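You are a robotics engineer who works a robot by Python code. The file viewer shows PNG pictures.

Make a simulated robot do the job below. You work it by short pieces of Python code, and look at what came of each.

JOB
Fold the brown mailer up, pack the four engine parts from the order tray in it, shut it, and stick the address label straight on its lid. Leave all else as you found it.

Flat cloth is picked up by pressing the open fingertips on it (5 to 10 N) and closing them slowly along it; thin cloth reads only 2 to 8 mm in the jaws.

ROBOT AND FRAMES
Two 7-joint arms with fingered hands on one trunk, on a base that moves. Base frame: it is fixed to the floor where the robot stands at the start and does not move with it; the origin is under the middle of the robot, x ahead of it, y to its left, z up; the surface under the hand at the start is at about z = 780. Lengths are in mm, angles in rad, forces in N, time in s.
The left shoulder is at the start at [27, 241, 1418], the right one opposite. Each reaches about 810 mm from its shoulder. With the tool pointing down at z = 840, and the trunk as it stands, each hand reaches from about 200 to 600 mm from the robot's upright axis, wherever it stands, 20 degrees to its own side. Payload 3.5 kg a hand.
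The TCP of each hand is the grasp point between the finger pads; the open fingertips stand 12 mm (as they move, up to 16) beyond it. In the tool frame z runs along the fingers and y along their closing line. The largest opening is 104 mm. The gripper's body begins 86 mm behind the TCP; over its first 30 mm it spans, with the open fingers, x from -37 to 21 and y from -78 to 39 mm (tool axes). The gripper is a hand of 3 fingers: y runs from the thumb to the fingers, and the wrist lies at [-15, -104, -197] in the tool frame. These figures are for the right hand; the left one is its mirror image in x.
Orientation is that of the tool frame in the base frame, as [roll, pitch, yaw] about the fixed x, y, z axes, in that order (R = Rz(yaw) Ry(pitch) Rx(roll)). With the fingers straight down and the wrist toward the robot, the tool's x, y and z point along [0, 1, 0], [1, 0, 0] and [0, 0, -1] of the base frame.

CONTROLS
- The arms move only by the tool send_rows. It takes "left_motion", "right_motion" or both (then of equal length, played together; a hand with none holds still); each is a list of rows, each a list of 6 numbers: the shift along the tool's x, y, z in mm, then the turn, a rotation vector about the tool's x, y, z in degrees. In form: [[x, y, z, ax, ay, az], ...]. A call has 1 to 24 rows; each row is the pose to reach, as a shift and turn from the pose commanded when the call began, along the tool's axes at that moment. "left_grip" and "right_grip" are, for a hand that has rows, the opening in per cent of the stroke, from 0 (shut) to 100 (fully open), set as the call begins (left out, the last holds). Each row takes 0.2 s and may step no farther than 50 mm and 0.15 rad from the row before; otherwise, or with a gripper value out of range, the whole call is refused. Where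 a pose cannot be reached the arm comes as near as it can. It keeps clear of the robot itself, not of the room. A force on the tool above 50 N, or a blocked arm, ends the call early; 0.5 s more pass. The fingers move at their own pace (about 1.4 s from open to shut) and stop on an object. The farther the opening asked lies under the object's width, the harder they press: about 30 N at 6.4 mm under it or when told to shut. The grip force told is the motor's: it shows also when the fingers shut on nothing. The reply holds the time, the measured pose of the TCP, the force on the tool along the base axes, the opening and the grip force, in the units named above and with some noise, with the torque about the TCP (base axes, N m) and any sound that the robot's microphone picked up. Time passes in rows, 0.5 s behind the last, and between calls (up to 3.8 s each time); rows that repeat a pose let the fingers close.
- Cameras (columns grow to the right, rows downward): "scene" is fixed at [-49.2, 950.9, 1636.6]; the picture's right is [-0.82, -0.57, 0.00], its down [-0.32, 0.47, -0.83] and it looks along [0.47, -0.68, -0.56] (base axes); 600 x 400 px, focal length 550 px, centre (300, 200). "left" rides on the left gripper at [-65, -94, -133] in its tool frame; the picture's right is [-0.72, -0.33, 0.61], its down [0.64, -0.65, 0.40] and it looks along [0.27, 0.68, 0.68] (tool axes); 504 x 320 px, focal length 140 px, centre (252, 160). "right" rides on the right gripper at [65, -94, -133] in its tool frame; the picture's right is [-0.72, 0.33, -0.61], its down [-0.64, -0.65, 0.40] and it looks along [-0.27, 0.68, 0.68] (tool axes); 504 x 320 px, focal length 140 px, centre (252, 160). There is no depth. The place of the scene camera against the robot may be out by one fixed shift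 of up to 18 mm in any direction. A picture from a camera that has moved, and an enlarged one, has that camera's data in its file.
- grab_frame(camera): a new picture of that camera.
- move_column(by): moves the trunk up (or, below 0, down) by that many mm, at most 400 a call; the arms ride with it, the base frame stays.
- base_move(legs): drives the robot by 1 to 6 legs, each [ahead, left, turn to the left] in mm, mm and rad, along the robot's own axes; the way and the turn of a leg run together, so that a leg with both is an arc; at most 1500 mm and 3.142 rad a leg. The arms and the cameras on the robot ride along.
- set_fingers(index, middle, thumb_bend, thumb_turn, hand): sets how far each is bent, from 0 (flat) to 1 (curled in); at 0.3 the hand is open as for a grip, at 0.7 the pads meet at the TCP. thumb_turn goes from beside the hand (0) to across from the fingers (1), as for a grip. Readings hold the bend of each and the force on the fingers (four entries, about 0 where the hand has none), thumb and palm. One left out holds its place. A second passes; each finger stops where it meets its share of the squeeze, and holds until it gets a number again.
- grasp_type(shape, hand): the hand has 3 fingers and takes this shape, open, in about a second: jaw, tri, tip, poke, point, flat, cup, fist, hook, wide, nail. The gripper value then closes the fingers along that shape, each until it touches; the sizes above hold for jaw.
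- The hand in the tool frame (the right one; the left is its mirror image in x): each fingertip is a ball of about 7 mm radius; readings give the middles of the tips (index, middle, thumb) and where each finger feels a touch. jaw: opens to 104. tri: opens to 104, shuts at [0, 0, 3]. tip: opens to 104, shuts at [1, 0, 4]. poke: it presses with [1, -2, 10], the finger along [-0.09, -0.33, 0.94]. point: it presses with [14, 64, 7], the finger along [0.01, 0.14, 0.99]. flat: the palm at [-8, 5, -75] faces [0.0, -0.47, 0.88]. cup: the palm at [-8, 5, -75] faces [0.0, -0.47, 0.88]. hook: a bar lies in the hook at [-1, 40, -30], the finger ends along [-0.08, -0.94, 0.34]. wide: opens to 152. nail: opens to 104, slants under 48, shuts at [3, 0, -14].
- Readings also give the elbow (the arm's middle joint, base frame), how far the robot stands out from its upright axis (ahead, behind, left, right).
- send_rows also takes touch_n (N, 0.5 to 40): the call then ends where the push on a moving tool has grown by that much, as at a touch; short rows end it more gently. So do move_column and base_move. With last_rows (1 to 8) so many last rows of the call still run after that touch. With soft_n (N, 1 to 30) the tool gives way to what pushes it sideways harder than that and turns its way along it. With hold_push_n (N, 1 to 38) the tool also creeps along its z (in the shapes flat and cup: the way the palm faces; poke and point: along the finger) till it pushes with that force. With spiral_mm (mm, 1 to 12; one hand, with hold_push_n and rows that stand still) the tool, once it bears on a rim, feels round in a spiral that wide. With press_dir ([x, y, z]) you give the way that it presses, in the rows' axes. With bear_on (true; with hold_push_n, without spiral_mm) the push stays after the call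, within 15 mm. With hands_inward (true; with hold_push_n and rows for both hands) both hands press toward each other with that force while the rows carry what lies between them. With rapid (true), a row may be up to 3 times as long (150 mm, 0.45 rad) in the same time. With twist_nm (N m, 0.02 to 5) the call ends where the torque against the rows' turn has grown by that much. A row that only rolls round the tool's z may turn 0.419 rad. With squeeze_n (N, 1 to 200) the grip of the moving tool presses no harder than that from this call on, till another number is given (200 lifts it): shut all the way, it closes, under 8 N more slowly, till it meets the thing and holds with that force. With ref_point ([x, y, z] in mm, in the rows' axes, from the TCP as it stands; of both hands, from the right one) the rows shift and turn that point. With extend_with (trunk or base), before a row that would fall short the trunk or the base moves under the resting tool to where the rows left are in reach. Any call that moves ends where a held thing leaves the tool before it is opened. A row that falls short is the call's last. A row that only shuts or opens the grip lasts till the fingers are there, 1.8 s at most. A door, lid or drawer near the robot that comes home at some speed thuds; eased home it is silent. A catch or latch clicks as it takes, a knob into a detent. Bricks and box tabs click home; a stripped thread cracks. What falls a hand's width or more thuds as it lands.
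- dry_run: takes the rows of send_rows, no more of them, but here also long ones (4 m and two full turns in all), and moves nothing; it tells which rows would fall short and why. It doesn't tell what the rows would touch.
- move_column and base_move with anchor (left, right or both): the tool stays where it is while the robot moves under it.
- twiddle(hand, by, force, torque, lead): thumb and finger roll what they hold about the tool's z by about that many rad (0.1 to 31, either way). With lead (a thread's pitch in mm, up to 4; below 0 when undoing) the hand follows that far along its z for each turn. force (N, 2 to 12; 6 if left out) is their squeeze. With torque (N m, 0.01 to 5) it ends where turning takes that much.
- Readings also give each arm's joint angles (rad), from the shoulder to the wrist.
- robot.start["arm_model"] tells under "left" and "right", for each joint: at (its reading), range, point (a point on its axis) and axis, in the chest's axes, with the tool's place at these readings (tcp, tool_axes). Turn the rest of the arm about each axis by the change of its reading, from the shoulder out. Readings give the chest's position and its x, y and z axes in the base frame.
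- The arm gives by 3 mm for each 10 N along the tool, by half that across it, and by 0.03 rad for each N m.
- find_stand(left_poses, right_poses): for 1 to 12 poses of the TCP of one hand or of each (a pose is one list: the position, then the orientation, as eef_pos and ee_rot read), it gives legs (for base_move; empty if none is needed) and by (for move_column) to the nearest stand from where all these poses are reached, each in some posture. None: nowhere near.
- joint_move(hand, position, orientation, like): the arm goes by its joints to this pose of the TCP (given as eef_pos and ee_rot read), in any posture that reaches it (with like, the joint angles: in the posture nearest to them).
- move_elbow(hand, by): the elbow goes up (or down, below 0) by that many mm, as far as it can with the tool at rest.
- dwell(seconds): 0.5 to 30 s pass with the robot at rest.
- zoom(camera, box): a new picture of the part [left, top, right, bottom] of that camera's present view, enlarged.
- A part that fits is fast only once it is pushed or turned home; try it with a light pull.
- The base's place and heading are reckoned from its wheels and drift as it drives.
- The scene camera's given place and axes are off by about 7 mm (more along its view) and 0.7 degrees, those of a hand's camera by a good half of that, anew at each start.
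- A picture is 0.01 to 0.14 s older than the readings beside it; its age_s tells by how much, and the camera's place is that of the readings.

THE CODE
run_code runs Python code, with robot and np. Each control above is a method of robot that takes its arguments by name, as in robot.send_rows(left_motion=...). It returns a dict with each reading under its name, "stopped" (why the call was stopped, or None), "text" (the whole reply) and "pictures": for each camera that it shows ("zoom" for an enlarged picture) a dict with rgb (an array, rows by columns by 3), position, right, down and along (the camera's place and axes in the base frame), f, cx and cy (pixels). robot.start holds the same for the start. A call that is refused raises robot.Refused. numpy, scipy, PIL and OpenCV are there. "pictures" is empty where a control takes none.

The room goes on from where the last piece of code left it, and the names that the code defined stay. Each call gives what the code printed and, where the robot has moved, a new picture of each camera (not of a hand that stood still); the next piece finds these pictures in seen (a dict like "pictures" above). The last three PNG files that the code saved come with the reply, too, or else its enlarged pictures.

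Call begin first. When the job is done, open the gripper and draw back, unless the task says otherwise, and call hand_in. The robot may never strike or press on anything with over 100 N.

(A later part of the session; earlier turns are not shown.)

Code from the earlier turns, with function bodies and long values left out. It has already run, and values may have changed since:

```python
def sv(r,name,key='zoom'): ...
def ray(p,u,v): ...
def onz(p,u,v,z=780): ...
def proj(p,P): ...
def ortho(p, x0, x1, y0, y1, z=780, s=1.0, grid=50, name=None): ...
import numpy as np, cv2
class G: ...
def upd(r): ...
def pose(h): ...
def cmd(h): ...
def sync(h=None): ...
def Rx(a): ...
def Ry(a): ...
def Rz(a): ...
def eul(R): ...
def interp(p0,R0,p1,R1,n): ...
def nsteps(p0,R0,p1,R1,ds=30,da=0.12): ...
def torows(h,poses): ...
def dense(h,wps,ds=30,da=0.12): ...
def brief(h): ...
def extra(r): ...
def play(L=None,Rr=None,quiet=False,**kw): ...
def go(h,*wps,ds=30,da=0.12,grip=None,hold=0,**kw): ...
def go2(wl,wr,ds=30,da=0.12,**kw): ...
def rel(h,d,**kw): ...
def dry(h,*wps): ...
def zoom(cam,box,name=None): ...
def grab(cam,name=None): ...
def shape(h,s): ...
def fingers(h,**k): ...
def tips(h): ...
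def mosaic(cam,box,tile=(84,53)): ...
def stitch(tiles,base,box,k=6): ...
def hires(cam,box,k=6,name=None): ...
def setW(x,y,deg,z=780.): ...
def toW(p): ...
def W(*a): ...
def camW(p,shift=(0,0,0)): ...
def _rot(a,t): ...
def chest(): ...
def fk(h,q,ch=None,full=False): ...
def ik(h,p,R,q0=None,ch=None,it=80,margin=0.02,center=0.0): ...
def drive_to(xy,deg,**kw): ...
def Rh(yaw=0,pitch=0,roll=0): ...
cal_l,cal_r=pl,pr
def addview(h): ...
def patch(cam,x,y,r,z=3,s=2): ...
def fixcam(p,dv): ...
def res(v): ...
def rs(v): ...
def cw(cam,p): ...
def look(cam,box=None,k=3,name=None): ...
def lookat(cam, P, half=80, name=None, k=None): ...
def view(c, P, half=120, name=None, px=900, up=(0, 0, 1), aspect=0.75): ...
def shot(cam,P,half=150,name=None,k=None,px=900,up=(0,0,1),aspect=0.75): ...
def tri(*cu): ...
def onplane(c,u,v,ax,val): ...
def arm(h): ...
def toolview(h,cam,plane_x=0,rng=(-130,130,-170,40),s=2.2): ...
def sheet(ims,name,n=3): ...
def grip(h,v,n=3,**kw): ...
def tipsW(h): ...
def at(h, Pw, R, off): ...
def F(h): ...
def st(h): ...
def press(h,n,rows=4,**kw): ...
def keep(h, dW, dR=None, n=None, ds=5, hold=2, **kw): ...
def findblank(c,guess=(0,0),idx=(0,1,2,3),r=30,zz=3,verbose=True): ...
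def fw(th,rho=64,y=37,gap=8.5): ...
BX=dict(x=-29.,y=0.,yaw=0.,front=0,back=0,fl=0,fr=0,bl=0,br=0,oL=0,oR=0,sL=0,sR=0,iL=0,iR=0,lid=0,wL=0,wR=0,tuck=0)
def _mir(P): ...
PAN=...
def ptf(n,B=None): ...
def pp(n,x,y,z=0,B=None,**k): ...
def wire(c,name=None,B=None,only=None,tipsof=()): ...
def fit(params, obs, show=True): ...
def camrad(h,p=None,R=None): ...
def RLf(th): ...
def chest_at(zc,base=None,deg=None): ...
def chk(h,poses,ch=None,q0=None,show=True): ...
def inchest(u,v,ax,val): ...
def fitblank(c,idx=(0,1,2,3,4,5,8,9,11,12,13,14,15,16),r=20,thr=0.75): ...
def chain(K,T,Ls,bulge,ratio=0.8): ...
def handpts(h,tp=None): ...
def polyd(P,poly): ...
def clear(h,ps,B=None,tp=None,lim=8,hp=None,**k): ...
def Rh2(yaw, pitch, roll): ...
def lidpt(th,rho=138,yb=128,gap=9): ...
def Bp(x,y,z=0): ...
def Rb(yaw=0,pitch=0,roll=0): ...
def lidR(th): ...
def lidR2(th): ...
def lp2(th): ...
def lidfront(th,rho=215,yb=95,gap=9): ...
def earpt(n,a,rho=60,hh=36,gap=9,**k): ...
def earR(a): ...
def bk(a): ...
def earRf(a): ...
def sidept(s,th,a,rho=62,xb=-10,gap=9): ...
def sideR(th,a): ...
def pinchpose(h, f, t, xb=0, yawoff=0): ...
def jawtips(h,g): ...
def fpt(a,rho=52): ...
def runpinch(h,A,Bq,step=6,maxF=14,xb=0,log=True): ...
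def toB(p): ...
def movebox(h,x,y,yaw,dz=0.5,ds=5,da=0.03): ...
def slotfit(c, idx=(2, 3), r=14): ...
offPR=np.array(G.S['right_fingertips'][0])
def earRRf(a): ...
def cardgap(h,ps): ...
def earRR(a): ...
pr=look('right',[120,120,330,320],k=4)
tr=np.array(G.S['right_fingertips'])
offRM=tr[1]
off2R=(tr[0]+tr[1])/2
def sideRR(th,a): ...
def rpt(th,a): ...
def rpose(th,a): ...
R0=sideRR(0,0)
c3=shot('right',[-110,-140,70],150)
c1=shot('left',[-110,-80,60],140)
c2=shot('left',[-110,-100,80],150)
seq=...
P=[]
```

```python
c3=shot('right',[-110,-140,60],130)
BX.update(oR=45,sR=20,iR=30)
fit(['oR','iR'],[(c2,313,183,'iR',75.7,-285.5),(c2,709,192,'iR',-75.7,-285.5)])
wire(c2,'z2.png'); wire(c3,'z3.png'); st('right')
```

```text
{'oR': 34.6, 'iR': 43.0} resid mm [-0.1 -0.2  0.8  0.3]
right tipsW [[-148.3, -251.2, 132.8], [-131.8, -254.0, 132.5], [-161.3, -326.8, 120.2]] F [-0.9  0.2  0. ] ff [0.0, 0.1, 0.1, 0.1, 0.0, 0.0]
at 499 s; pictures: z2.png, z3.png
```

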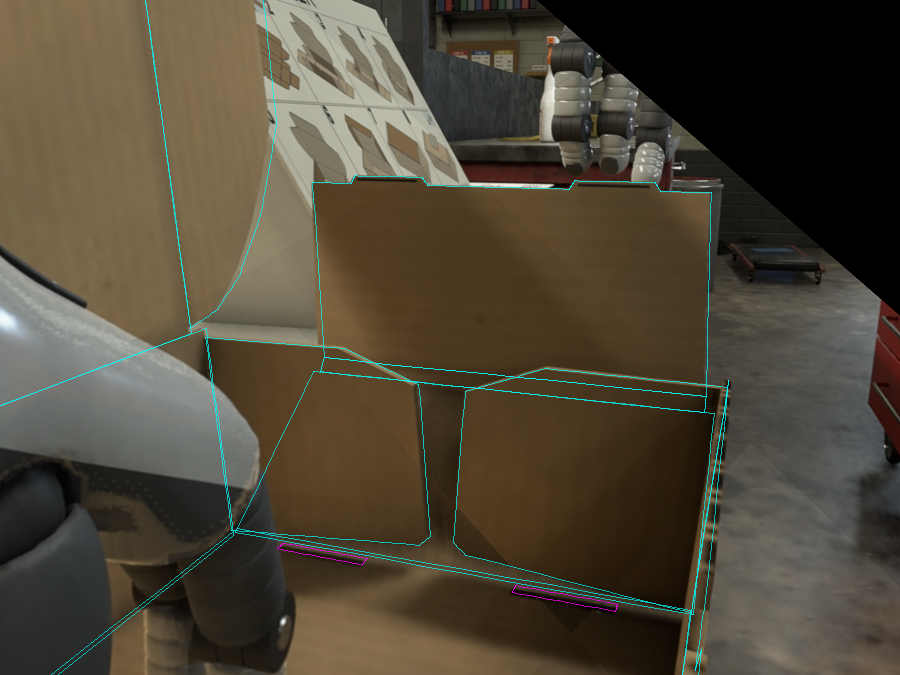

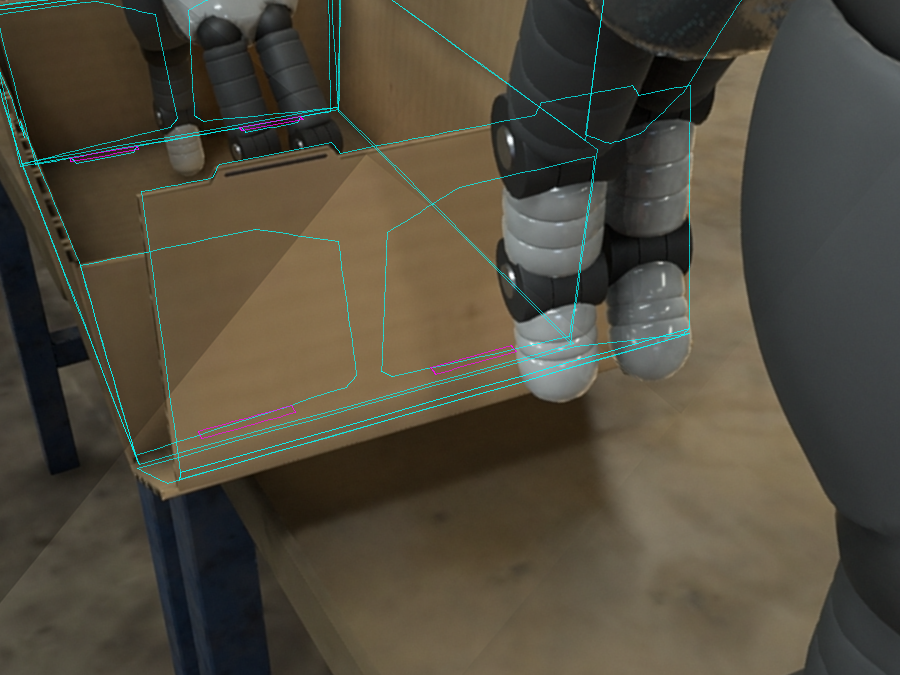

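```python
pre=[((215,106),(267,52),(35,63)),((194,104),(246,50),(35,63)),((160,117),(212,63),(50,63))]
for f,t,(th,a) in pre:
    ps,g=pinchpose('right',f,t); print(cardgap('right',ps),clear('right',ps,tp=jawtips('right',g),oR=th,sR=20,iR=a-20,lim=4))
ps,g=pinchpose('right',*pre[0][:2]); go('right',ps,ds=12,quiet=True); arm('right')
S_=pre+seq[1:]
for A,Bq in zip(S_[:-1],S_[1:]):
    if not runpinch('right',A,Bq): break
B=dict(BX,oR=90,sR=80,iR=80)
c2=shot('left',[-110,-80,40],120); wire(c2,'z2.png',B=B)
c1=shot('right',[-130,-90,50],110); wire(c1,'z1.png',B=B);
```

```text
97 {}
95 {'mid3-iR': -0.3, 'idx3-iR': -0.0, 'mid2-iR': 2.4}
98 {'mid3-iR': -5.6, 'idx3-iR': -5.3, 'mid2-iR': 1.5}
right q [0.21, 0.69, -0.42, 1.13, 2.29, -1.46, -2.02] elbowW [-358.1 -403.3  280.8] wristW [-117.  -420.6  139.8]
f [194 104] tipsB [[-4.0, -193.0, 104.0], [13.0, -193.0, 104.0], [0.0, -247.0, 48.0]] F [0.5 0.4 0. ] ff [0.0, 0.0, 0.0, 0.0, 0.0, 0.1] w 63.6
f [160 117] tipsB [[-7.0, -161.0, 117.0], [10.0, -161.0, 117.0], [-2.0, -214.0, 61.0]] F [0.4 0.2 0.4] ff [0.2, 0.0, 0.0, 0.0, 0.0, 0.0] w 63.6
f [126 120] tipsB [[-7.0, -125.0, 121.0], [11.0, -126.0, 120.0], [-1.0, -179.0, 64.0]] F [-0.2 -0.9  0.6] ff [0.0, 0.6, 0.1, 0.0, 0.1, 0.0] w 63.6
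f [100 111] tipsB [[-4.0, -100.0, 112.0], [12.0, -100.0, 111.0], [2.0, -152.0, 61.0]] F [-0.1 -0.2  0.2] ff [0.0, 0.8, 0.0, 0.1, 0.1, 0.0] w 57.6
f [72 96] tipsB [[-7.0, -70.0, 96.0], [10.0, -70.0, 95.0], [-2.0, -134.0, 61.0]] F [ 0.7 -1.9  2. ] ff [0.0, 1.0, 0.0, 0.1, 1.1, 0.0] w 57.8
f [69. 80.] tipsB [[-5.0, -72.0, 79.0], [12.0, -70.0, 79.0], [-1.0, -132.0, 57.0]] F [-1.  -1.8  2.4] ff [0.7, 1.0, 0.0, 0.0, 2.9, 0.0] w 51.3
f [70. 66.] tipsB [[-7.0, -70.0, 66.0], [10.0, -68.0, 65.0], [-2.0, -134.0, 50.0]] F [-0.6 -0.7  1.8] ff [1.6, 0.2, 0.1, 0.0, 0.0, 0.0] w 51.9
f [75. 53.] tipsB [[-7.0, -78.0, 55.0], [12.0, -77.0, 56.0], [-2.0, -135.0, 48.0]] F [-0.4 -2.1  3.9] ff [2.9, 0.1, 0.1, 0.0, 3.5, 0.1] w 45.4
f [82 40] tipsB [[-7.0, -88.0, 40.0], [11.0, -86.0, 42.0], [-1.0, -134.0, 39.0]] F [-0.7 -2.5  4.7] ff [2.8, 0.0, 0.0, 0.1, 4.6, 0.1] w 36.0
right joints allow a turn about the tool's z of: [1.92, -2.793] | stopped in row 4 (right hand): the held thing left the tool; the commanded pose is now the measured one
f [85 19] tipsB [[-6.0, -83.0, 21.0], [10.0, -84.0, 21.0], [-2.0, -138.0, 28.0]] F [0.  1.9 0.5] ff [0.5, 1.0, 0.0, 0.0, 0.0, 0.0] w 39.7
at 515 s; pictures: scene, right, z2.png, z1.png
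```

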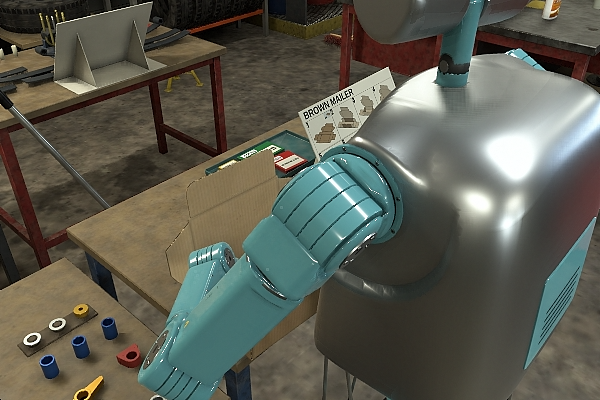

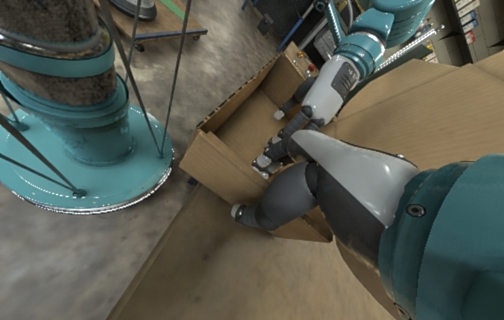

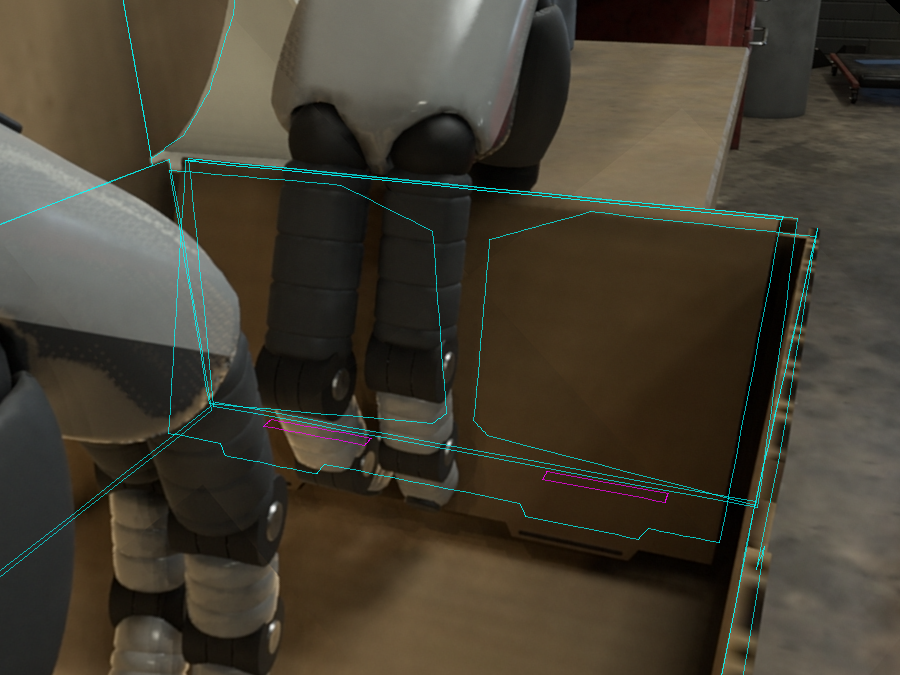

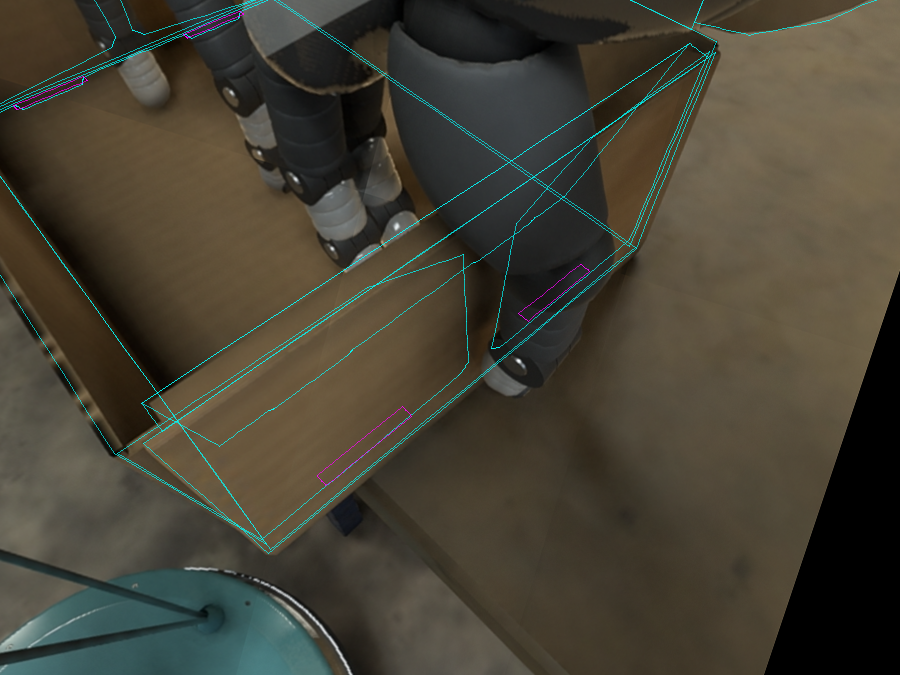

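```python
seq2=[((85,19),(136,26)),((92,18),(134.5,25)),((98,18.5),(134.5,25)),((104,20),(134.5,25)),((110,21),(134.5,25))]
for A,Bq in zip(seq2[:-1],seq2[1:]):
    if not runpinch('right',A,Bq,step=6,maxF=18): break
ps,g=pinchpose('right',(111,21),(134.5,25))
r=go('right',ps,grip=0,hold=4,squeeze_n=30); print(np.round([toB(p) for p in tipsW('right')],1))
c2=shot('left',[-110,-80,10],90,'z1.png')
r=keep('right',[0,0,-1],ds=2,hold=4,right_grip=16); print(extra(r)); st('right')
c2=shot('left',[-110,-80,10],90,'z2.png')
```

```text
f [92 18] tipsB [[-7.0, -88.0, 16.0], [10.0, -86.0, 17.0], [-1.0, -136.0, 23.0]] F [0.1 0.4 1.4] ff [1.2, 0.4, 0.0, 0.0, 0.0, 0.1] w 35.9
f [98. 18.] tipsB [[-6.0, -94.0, 18.0], [10.0, -93.0, 17.0], [-1.0, -134.0, 25.0]] F [-0.4  2.3 -2.2] ff [4.6, 2.4, 0.0, 0.1, 5.7, 0.0] w 29.3
f [104  20] tipsB [[-5.0, -99.0, 19.0], [11.0, -98.0, 19.0], [0.0, -135.0, 26.0]] F [-0.7  2.7 -4.6] ff [8.3, 3.9, 0.1, 0.1, 11.7, 0.0] w 26.6
f [110  21] tipsB [[-5.0, -109.0, 20.0], [13.0, -107.0, 20.0], [1.0, -135.0, 25.0]] F [-0.6 -1.8 -4.6] ff [7.8, 3.4, 0.1, 0.0, 13.7, 0.1] w 18.3
  > right joints allow a turn about the tool's z of: [2.094, -2.793]
right: p=[449.7 140.6 804.7] F=[ 0.1 -2.6 -4.6] T=[0.06, -0.01, 0.0] w=10.0 gf=29.5 ff=[14.0, 6.2, 0.1, 0.0, 22.5, 0.0] W=[-110.4  -84.6   24.7]
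[[  -5.1 -114.5   20.6]
 [  12.1 -113.5   21.5]
 [  -0.  -131.4   24.1]]
right joints allow a turn about the tool's z of: [2.094, -2.793] | heard: click, click
right tipsW [[-116.5, -70.5, 21.5], [-98.5, -71.4, 22.3], [-112.8, -96.0, 26.5]] F [ 0.1 -0.9 -0.2] ff [0.0, 0.1, 0.1, 0.0, 0.7, 0.0]
at 521 s; pictures: scene, right, z1.png, z2.png
```

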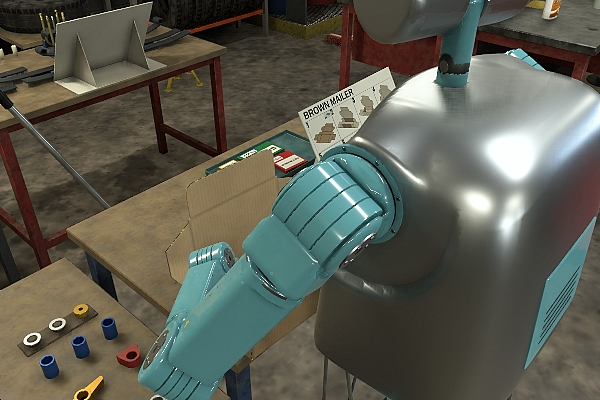

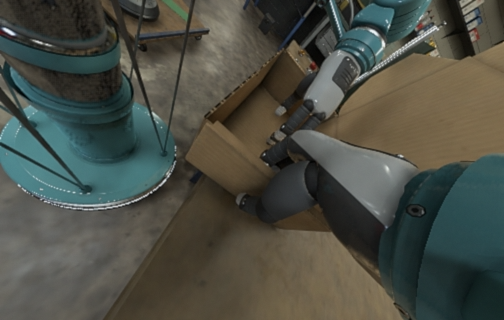

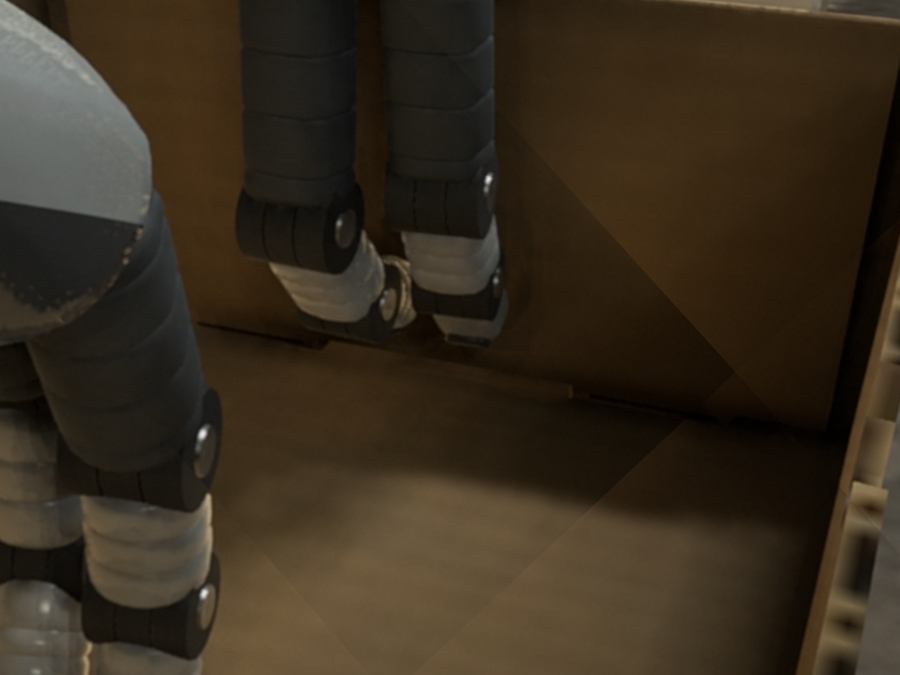

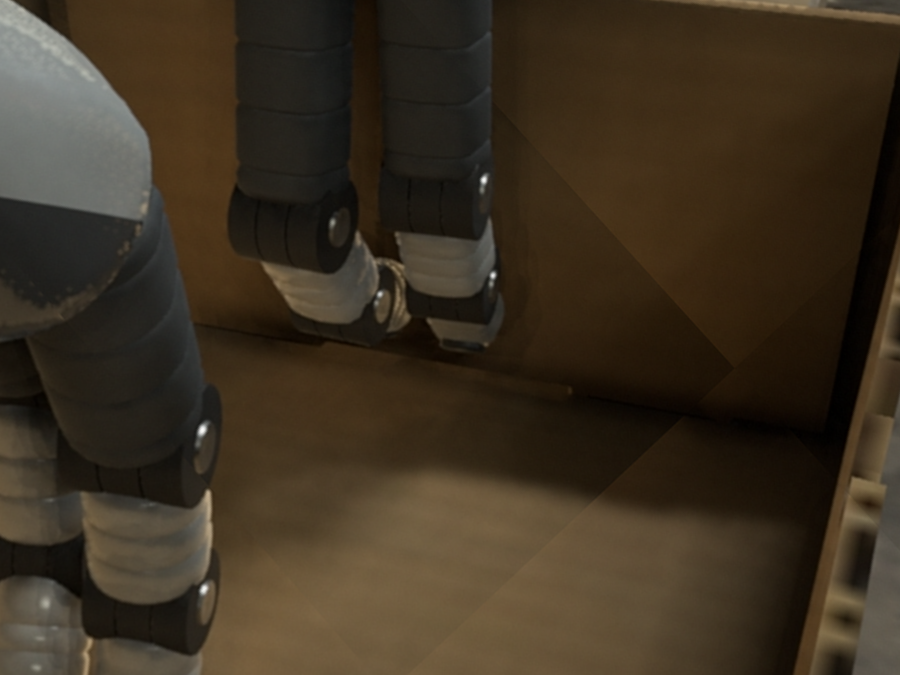

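```python
BX.update(oR=90,sR=90,iR=90,fr=90,br=90)
sync()
ps,g=pinchpose('right',(102,55),(141,55)); go('right',ps,grip=g,ds=8,quiet=True)
rel('right',[0,0,70],ds=15,quiet=True)
rel('left',[0,0,30],ds=10,quiet=True); rel('left',[0,0,90],ds=20,quiet=True)
go2([(W(-130,190,150),Rh(-45))],[(W(-130,-130,150),Rh(45))],quiet=True); print(brief('left')); print(brief('right'))
c2=shot('left',[-100,30,40],200); wire(c2,'z2.png')
c1=shot('right',[-100,40,40],200); wire(c1,'z1.png')
ts=look('scene',[200,120,330,205],k=6,name='z3.png')
```

```text
!short left 7.0 0.004
left: p=[465.9 413.2 929.4] F=[-0.3 -0.7 -0.1] T=[0.0, 0.01, 0.01] w=77.1 gf=0.1 ff=[0.0, 0.1, 0.1, 0.0, 0.0, 0.1] W=[-130.3  187.8  149.4]
right: p=[426.4  96.5 930.3] F=[ 0.7 -0.4 -0.3] T=[-0.01, 0.02, 0.02] w=27.2 gf=0.0 ff=[0.0, 0.0, 0.2, 0.0, 0.1, 0.0] W=[-127.7 -131.4  150.3]
at 528 s; pictures: scene, right, left, z2.png, z1.png, z3.png
```

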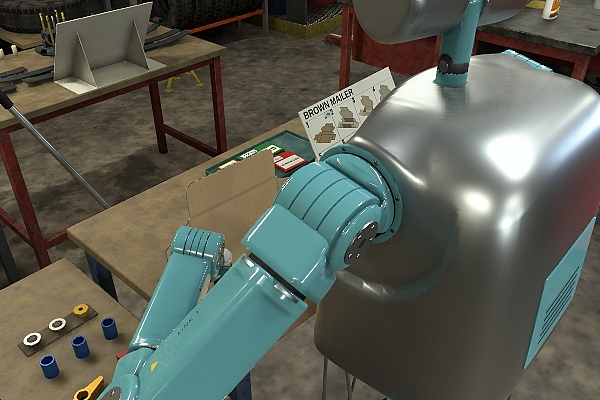

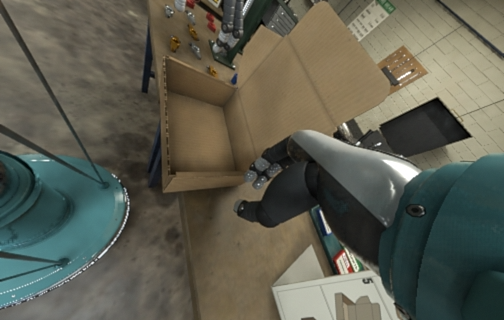

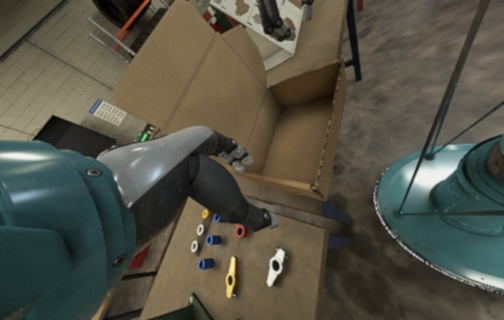

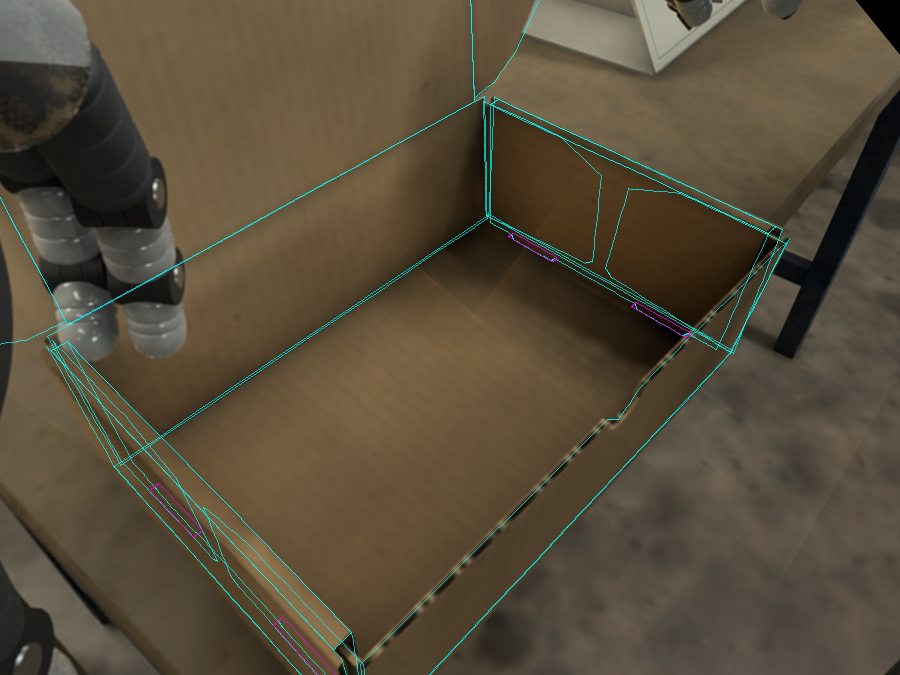

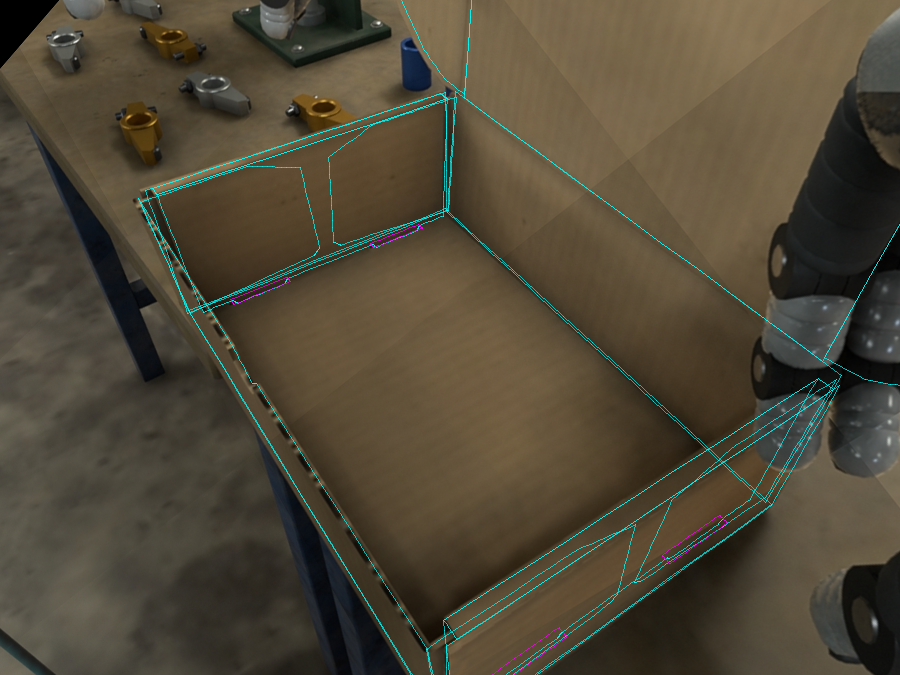

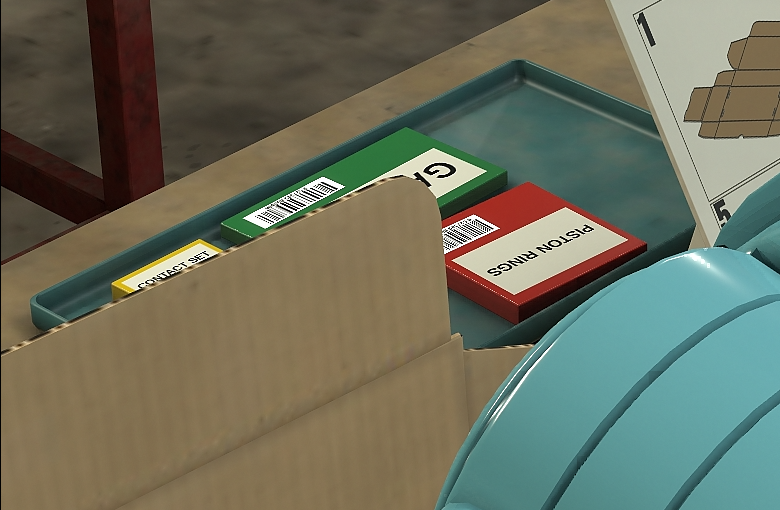

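```python
s0=robot.start['pictures']['scene']; k=600/127.5
zc0=dict(s0); zc0.update(f=s0['f']*k,cx=(s0['cx']-196.25)*k,cy=(s0['cy']-120)*k); zc0=cw('scene',zc0)
PARTS={'yellow':([(104,221),(174,188),(217,208),(147,243)],(147,263)),'blue':([(173,281),(285,237),(332,268),(221,317)],(222,333)),'green':([(191,174),(336,100),(416,134),(272,210)],(272,223)),'red':([(331,187),(431,143),(525,192),(425,239)],(425,254))}
for n,(top,b) in PARTS.items():
    Pb=onplane(zc0,*b,2,3); o,d=ray(zc0,*top[3]); t=((Pb-o)[:2]@d[:2])/(d[:2]@d[:2]); zt=(o+t*d)[2]
    C=np.array([onplane(zc0,*uv,2,zt) for uv in top]); e1=(C[1]-C[0]+C[2]-C[3])/2; e2=(C[0]-C[3]+C[1]-C[2])/2
    print(n,'top z',round(zt,1),'c',C.mean(0),'len',np.linalg.norm(e1).round(1),np.linalg.norm(e2).round(1),'ang',np.degrees(np.arctan2(e2[1],e2[0])).round(1))
print([onplane(zc0,*uv,2,16) for uv in[(42,235),(255,352),(424,46)]])
pw=cw('scene',s0); print([onplane(pw,*uv,2,-780) for uv in[(163,152),(223,152),(444,313)]],[onplane(pw,*uv,2,0) for uv in[(67,230)]])
ortho(cw('left',cal_l),-700,500,-1200,400,z=-780,s=0.5,grid=100,name='o2.png')
ortho(cw('right',robot.start['pictures']['right']),-700,500,-1200,400,z=-780,s=0.7,grid=100,name='o1.png')
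c=shot('right',[-100,-300,-400],700,'z1.png')
```

```text
yellow top z 17.6 c [ 383.5 -284.9   17.6] len 58.4 39.7 ang 1.2
blue top z 14.5 c [ 291.2 -277.6   14.5] len 84.3 50.2 ang -8.2
green top z 12.7 c [ 378.1 -408.5   12.7] len 136.0 73.3 ang 2.2
red top z 14.1 c [ 283.3 -427.    14.1] len 86.9 89.8 ang -4.1
[array([ 422.5, -219.7,   16. ]), array([ 227.3, -217.9,   16. ]), array([ 421.5, -570.9,   16. ])]
[array([1842.9, -983.4, -780. ]), array([ 1573.9, -1227.7,  -780. ]), array([ -96.4, -945.4, -780. ])] [array([477. , 195.6,   0. ])]
at 528 s; pictures: o2.png, o1.png, z1.png
```

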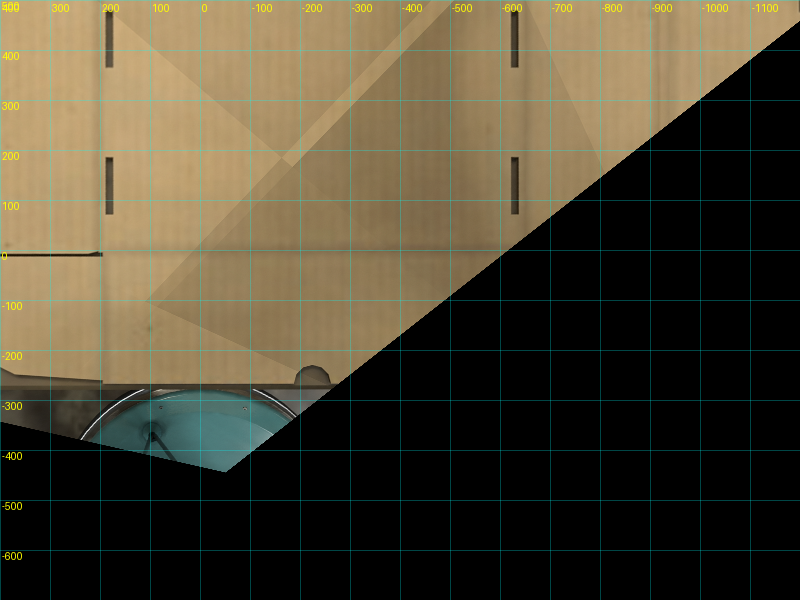

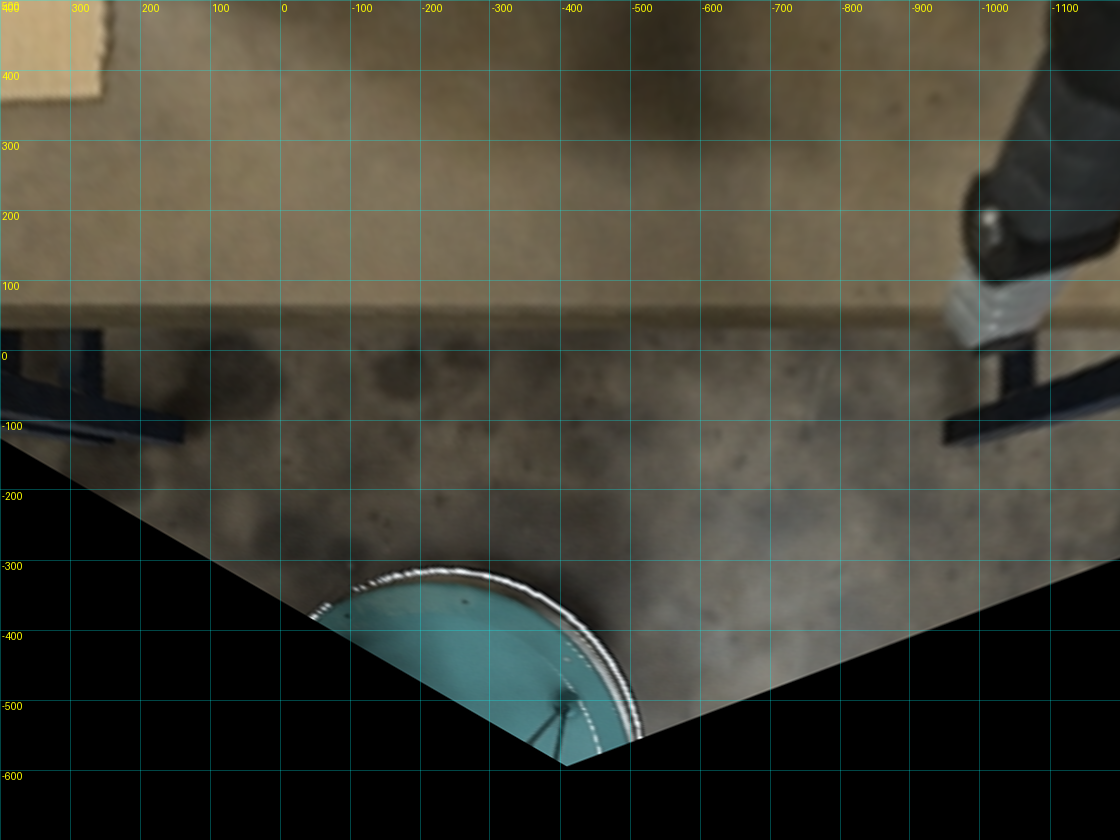

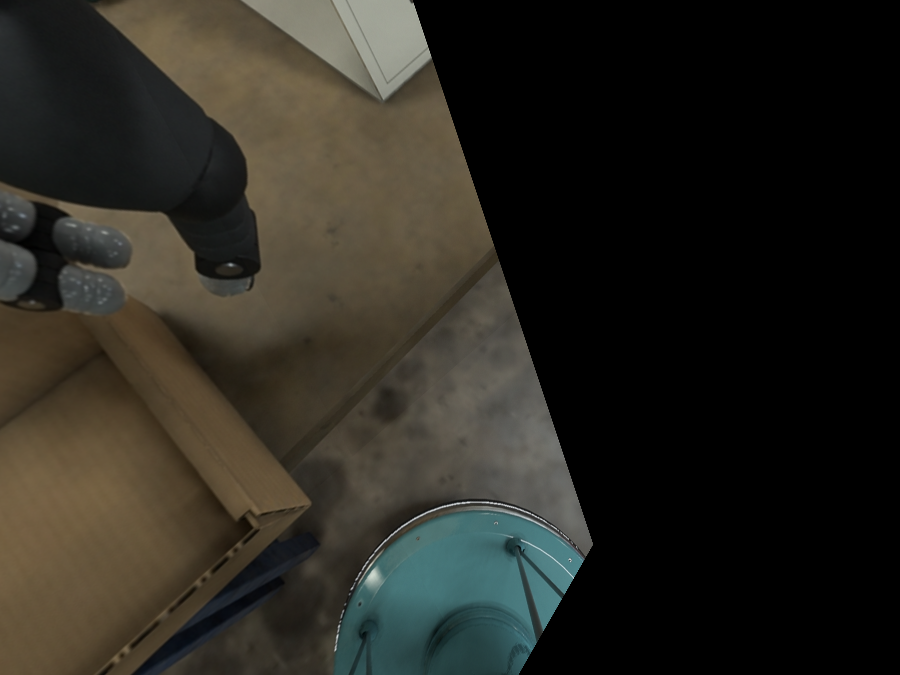

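```python
CARD=np.array([[-15,-314,0],[136,-314,266],[136,-682,266],[-15,-682,0.]])
_u=(CARD[1]-CARD[0]); _L=np.linalg.norm(_u); _u/=_L
def cardd(P):
    q=P-CARD[0]; a=np.clip(q@_u,0,_L); b=np.clip(-q[:,1],0,368)
    d=np.linalg.norm(q-a[:,None]*_u-b[:,None]*np.array([0,-1,0]),axis=1)
    # gussets and foot plate
    lo=np.array([-15,-682,0]);hi=np.array([175,-314,6]); d2=np.linalg.norm(P-np.clip(P,lo,hi),axis=1)
    lo=np.array([40,-620,0]);hi=np.array([150,-385,150]); d3=np.linalg.norm(P-np.clip(P,lo,hi),axis=1)
    return np.minimum(np.minimum(d,d2),d3)
def armpts(h,q,ch=None):
    P,R,pts,ax=fk(h,q,ch,True); S,E,Wr=toW(pts[1]),toW(pts[3]),toW(pts[5])
    Q=np.r_[np.linspace(S,E,12),np.linspace(E,Wr,12)]; r=np.r_[np.linspace(65,55,12),np.linspace(55,45,12)]
    return Q,r
def armgap(h,q,ch=None,B=None,hand=True):
    Q,r=armpts(h,q,ch); P,R=fk(h,q,ch)
    dl=min((polyd((Q-ptf(n,B)[1])@ptf(n,B)[0],PAN[n][3])-r).min() for n in('lid','wL','wR','tuck','front','oL','oR'))
    if hand:
        nm,Hq,hr=G.hp[h]; Q=np.r_[Q,toW(Hq@R.T+P)]; r=np.r_[r,hr]
    return round(float((cardd(Q)-r).min())),round(float(dl))
G.hp={h:handpts(h,jawtips(h,90)) for h in('left','right')}
picks={'yellow':(W(383,-285,14),Rh(-89,0)),'blue':(W(291,-278,14),Rh(-8)),'red':(W(283,-427,14),Rh(-94)),'greenY':(W(378,-408,0),Rh(-88)),'greenX':(W(340,-330,14),Rh(-20))}
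Bt=dict(BX,x=-55,y=50,yaw=0)
for base,deg,zc in[((-385,-120),-45,1230),((-385,-180),-60,1230),((-385,-150),-70,1230),((-385,-220),-75,1230),((-385,-180),-60,1280)]:
    ch=chest_at(zc,base,deg); out=[]
    for n,(p,R) in picks.items():
        q,e,a=ik('left',p,R,[0.6,0.9,-0.8,0.8,1.0,-0.8,-0.5],ch,center=0.05); out.append((n,round(e),armgap('left',q,ch,Bt)))
    for yw in(0,-45,-90):
        q,e,a=ik('left',W(-55,50,25),Rh(yw),[0,0.9,-0.5,1.8,1.0,-0.8,-0.5],ch,center=0.05); out.append((yw,round(e)))
    print(base,deg,zc,toW(ch[0]+ch[1]@[20,240,0]),out)
```

```text
(-385, -120) -45 1230 [-172.9    7.3  447.8] [('yellow', 67, (129, 9)), ('blue', 0, (46, -46)), ('red', 53, (35, 18)), ('greenY', 80, (83, -18)), ('greenX', 0, (58, -42)), (0, 5), (-45, 0), (-90, 0)]
(-385, -180) -60 1230 [-147.1 -112.   447.8] [('yellow', 17, (127, 28)), ('blue', 0, (46, -28)), ('red', 0, (60, 24)), ('greenY', 47, (31, 95)), ('greenX', 0, (58, -33)), (0, 32), (-45, 3), (-90, 0)]
(-385, -150) -70 1230 [-138.9 -124.3  447.8] [('yellow', 2, (113, 50)), ('blue', 0, (46, 35)), ('red', 0, (69, 25)), ('greenY', 37, (31, 101)), ('greenX', 0, (58, 8)), (0, 53), (-45, 25), (-90, 0)]
(-385, -220) -75 1230 [-137.6 -215.9  447.8] [('yellow', 1, (76, 101)), ('blue', 0, (46, 137)), ('red', 0, (69, 72)), ('greenY', 7, (19, 120)), ('greenX', 0, (58, 134)), (0, 58), (-45, 20), (-90, 0)]
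(-385, -180) -60 1280 [-152.  -103.6  498.4] [('yellow', 49, (112, 71)), ('blue', 0, (46, -26)), ('red', 0, (23, 100)), ('greenY', 84, (46, 72)), ('greenX', 0, (58, -14)), (0, 18), (-45, 0), (-90, 0)]
at 528 s; pictures: none, as the robot has not moved
```

```python
def wallgrip(z=55,xb=0):
    return [pinchpose(h,(110,z),(134,z),xb)[0] for h in('left','right')]
L,Rr=wallgrip(125); play(dense('left',[L]),dense('right',[Rr]),left_grip=35,right_grip=35,quiet=True)
L,Rr=wallgrip(55); play(dense('left',[L],ds=15),dense('right',[Rr],ds=15),quiet=True); st('left'); st('right')
play([L]*5,[Rr]*5,left_grip=0,right_grip=0,squeeze_n=15,quiet=True); st('left'); st('right')
def carry(x,y,yaw,dz=1.0,n=16):
    x0,y0,w0=BX['x'],BX['y'],BX['yaw']; PL=[];PR=[]
    for t in np.arange(1,n+1)/n:
        BX.update(x=x0+(x-x0)*t,y=y0+(y-y0)*t,yaw=w0+(yaw-w0)*t); L,Rr=wallgrip(55+dz); PL.append(L);PR.append(Rr)
    return play(PL+PL[-1:]*2,PR+PR[-1:]*2,quiet=True)
r=carry(15,55,0); print(extra(r)); st('left'); st('right')
L,Rr=wallgrip(55); play([L]*4,[Rr]*4,left_grip=35,right_grip=35,quiet=True)
L,Rr=wallgrip(135); play(dense('left',[L],ds=20),dense('right',[Rr],ds=20),quiet=True)
go2([(W(-90,200,160),Rh(-45))],[(W(-90,-110,160),Rh(45))],quiet=True)
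c2=shot('left',[15,50,40],200); wire(c2,'z2.png')
c1=shot('right',[15,55,40],200); wire(c1,'z1.png');
```

```text
left tipsW [[-103.9, 135.1, 55.5], [-86.2, 134.0, 55.9], [-94.2, 185.4, 54.2]] F [-0.4  0.7  0. ] ff [0.1, 0.0, 0.0, 0.0, 0.0, 0.1]
right tipsW [[-118.2, -58.4, 55.7], [-100.2, -59.8, 55.7], [-114.8, -109.2, 54.8]] F [ 0.1 -0.4  0. ] ff [0.1, 0.0, 0.0, 0.1, 0.0, 0.1]
left tipsW [[-102.7, 151.7, 55.3], [-84.6, 149.4, 54.9], [-95.1, 171.7, 55.7]] F [-0.1 -1.   0.2] ff [7.4, 1.8, 0.1, 0.1, 8.7, 0.0]
right tipsW [[-116.1, -73.6, 56.8], [-99.0, -73.7, 56.0], [-111.9, -96.5, 56.4]] F [-0.3  0.6  0.2] ff [0.9, 0.1, 0.0, 0.0, 0.5, 0.1]
left joints allow a turn about the tool's z of: [0.698, -3.84] | right joints allow a turn about the tool's z of: [2.618, -0.698]
left tipsW [[11.1, 168.4, 54.8], [27.4, 167.4, 56.7], [16.5, 187.5, 54.4]] F [ 0.1  0.5 -1. ] ff [11.9, 3.9, 0.0, 0.1, 16.1, 0.1]
right tipsW [[9.2, -58.0, 53.8], [26.8, -57.8, 54.3], [15.2, -77.2, 54.0]] F [ 0.1 -0.5 -0.7] ff [9.5, 3.5, 0.0, 0.0, 13.3, 0.0]
at 542 s; pictures: scene, right, left, z2.png, z1.png
```

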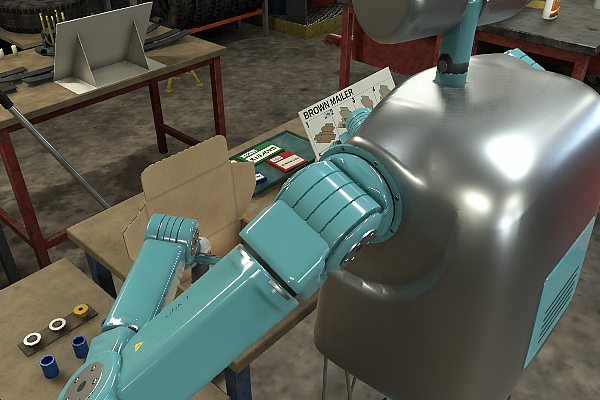

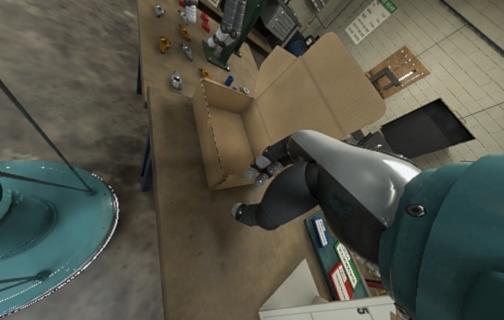

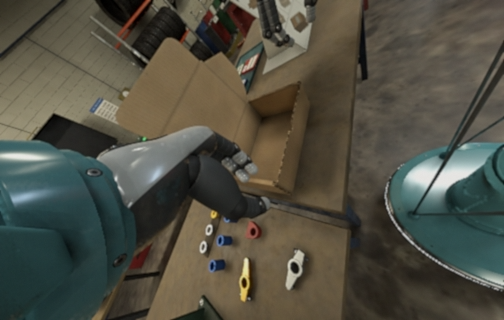

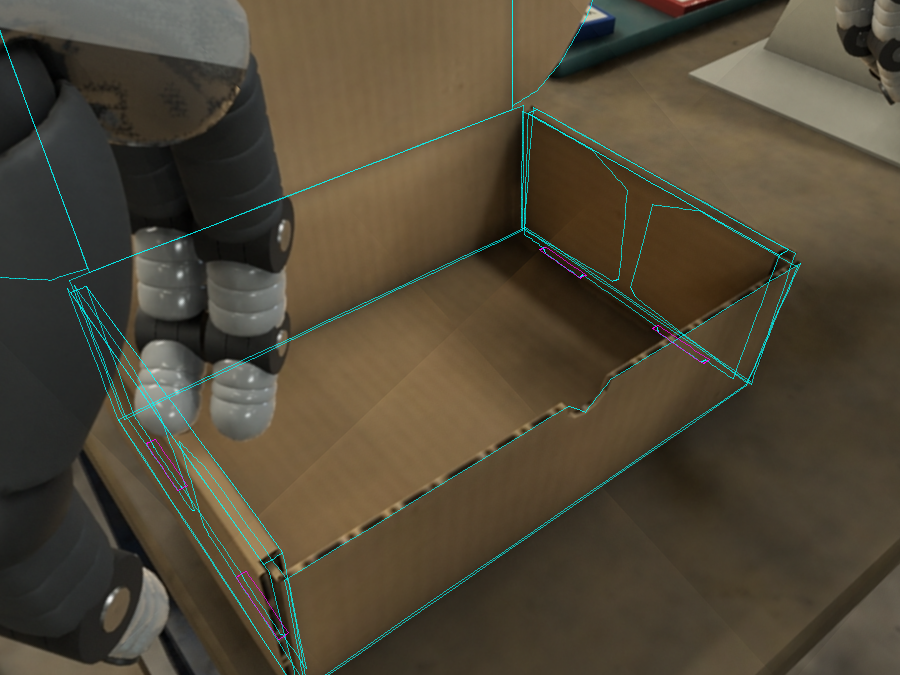

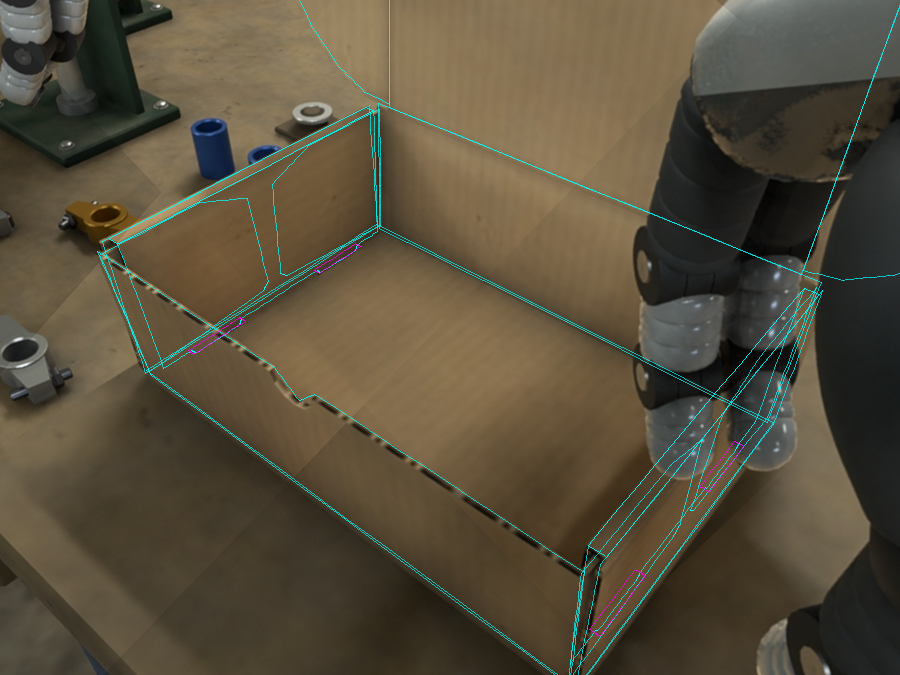

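```python
def basew():
    x,y,hd=G.S['robot x, y, heading']; return toW([x,y,780])[:2],np.degrees(hd-np.arctan2(G.WR[1,0],G.WR[0,0]))
def rp(a,l,z,yaw,pit=0):
    b,hd=basew(); return (W(np.r_[b,z]+Rz(hd)@[a,l,0]),Rh(hd+yaw,pit))
def stand(x,y,deg,turn_first=True,**kw):
    b,hd=basew(); dh=float(np.radians(deg-hd)); legs=[]
    d=np.array([x-b[0],y-b[1],0])@Rz(deg if turn_first else hd)
    T=[[0,0,dh]] if abs(dh)>0.01 else []; M=[[float(d[0]),float(d[1]),0]] if np.linalg.norm(d)>4 else []
    legs=T+M if turn_first else M+T
    r=upd(robot.base_move(legs=legs,**kw)); sync(); print(extra(r),r['stopped'],basew()); return r
print(basew())
go2([rp(350,130,160,-55)],[rp(310,-200,160,50)],quiet=True); print(brief('left'));print(brief('right')); arm('left'); arm('right')
stand(-460,-195,0)
stand(-392,-195,-75)
arm('left'); arm('right'); print(G.S['stands out'])
```

```text
(array([-465.2,   20.1]), np.float64(0.3036167498861406))
left: p=[474.7 375.3 939.5] F=[-0.7  0.5 -0.6] T=[-0.01, 0.02, -0.03] w=35.6 gf=0.1 ff=[0.0, 0.0, 0.0, 0.0, 0.0, 0.1] W=[-116.6  151.3  159.5]
right: p=[394.3  54.2 939.2] F=[ 0.7 -0.4  0.1] T=[0.0, 0.02, 0.02] w=35.9 gf=0.2 ff=[0.0, 0.0, 0.1, 0.1, 0.0, 0.0] W=[-153.9 -177.6  159.2]
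left q [0.48, 0.87, -0.87, 2.26, 0.79, -1.1, 0.14] elbowW [-319.   478.2  329.5] wristW [-166.9  244.9  357.8]
right q [0.29, 1.21, -0.8, 2.4, 0.78, -0.85, 0.22] elbowW [-369.7 -493.9  396.7] wristW [-211.9 -266.1  357.5]
 None (array([-452.4, -196.3]), np.float64(0.7046872064777172))
 None (array([-394.2, -195.3]), np.float64(-73.09227680637231))
left q [0.48, 0.87, -0.87, 2.26, 0.79, -1.1, 0.14] elbowW [  87.1 -203.   327.6] wristW [ -92.6 -415.8  355.7]
right q [0.29, 1.21, -0.8, 2.4, 0.78, -0.86, 0.22] elbowW [-858.9 -433.7  395.4] wristW [-595.5 -519.6  356. ]
[398.0, 240.0, 531.0, 585.0]
at 549 s; pictures: scene, right, left
```

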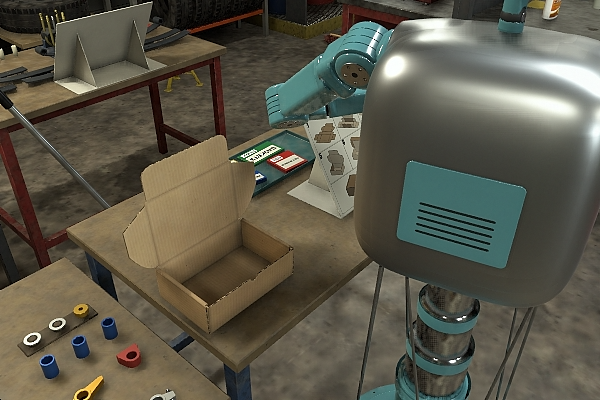

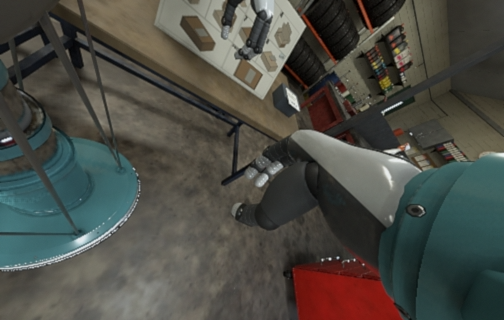

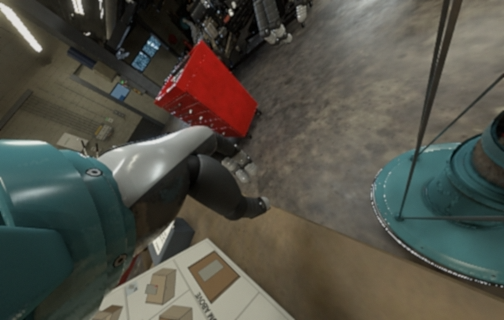

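```python
pl=cw('left',seen['left']); print('cabinet',[onplane(pl,*uv,2,-780) for uv in[(243,138),(258,110)]])
def gap(h):
    G.hp[h]=handpts(h); return armgap(h,G.S[h+'_joint angles'])
def safego(h,*wps,step=60,lim=12,**kw):
    P=dense(h,wps,step,0.2)
    for ps in P:
        q,e,a=ik(h,*ps); G.hp[h]=handpts(h); g=armgap(h,q)
        if min(g)<lim or e>6: print('refuse at',toW(ps[0]),'gap',g,'ik',round(e),round(a,2)); return False
        r=go(h,ps,quiet=True,touch_n=None,**kw) if False else go(h,ps,quiet=True,**kw)
        g=gap(h)
        if r['stopped'] or min(g)<lim or np.linalg.norm(pose(h)[0]-ps[0])>8: print('halt',r['stopped'],g,extra(r)); arm(h); return False
    print('gap',g,end=' '); arm(h); return True
print(gap('left'))
r=upd(robot.move_elbow(hand='left',by=-70)); sync(); arm('left'); print(gap('left'))
safego('left',(W(-120,-380,110),Rh(-110)),(W(-30,-270,90),Rh(-75)))
```

```text
cabinet [array([ -752.3, -1820. ,  -780. ]), array([-1191.3, -1761.3,  -780. ])]
(75, 89)
left q [0.18, 0.59, -0.47, 2.26, 0.75, -1.36, -0.16] elbowW [  14.7 -175.3  260.8] wristW [ -93.9 -414.9  356.6]
(107, 64)
gap (37, 130) left q [-1.08, 0.44, 0.29, 2.45, 0.33, -0.69, 0.21] elbowW [-88.7  96.7 379.4] wristW [ -43.2 -163.6  286.9]
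at 557 s; pictures: scene, left
```

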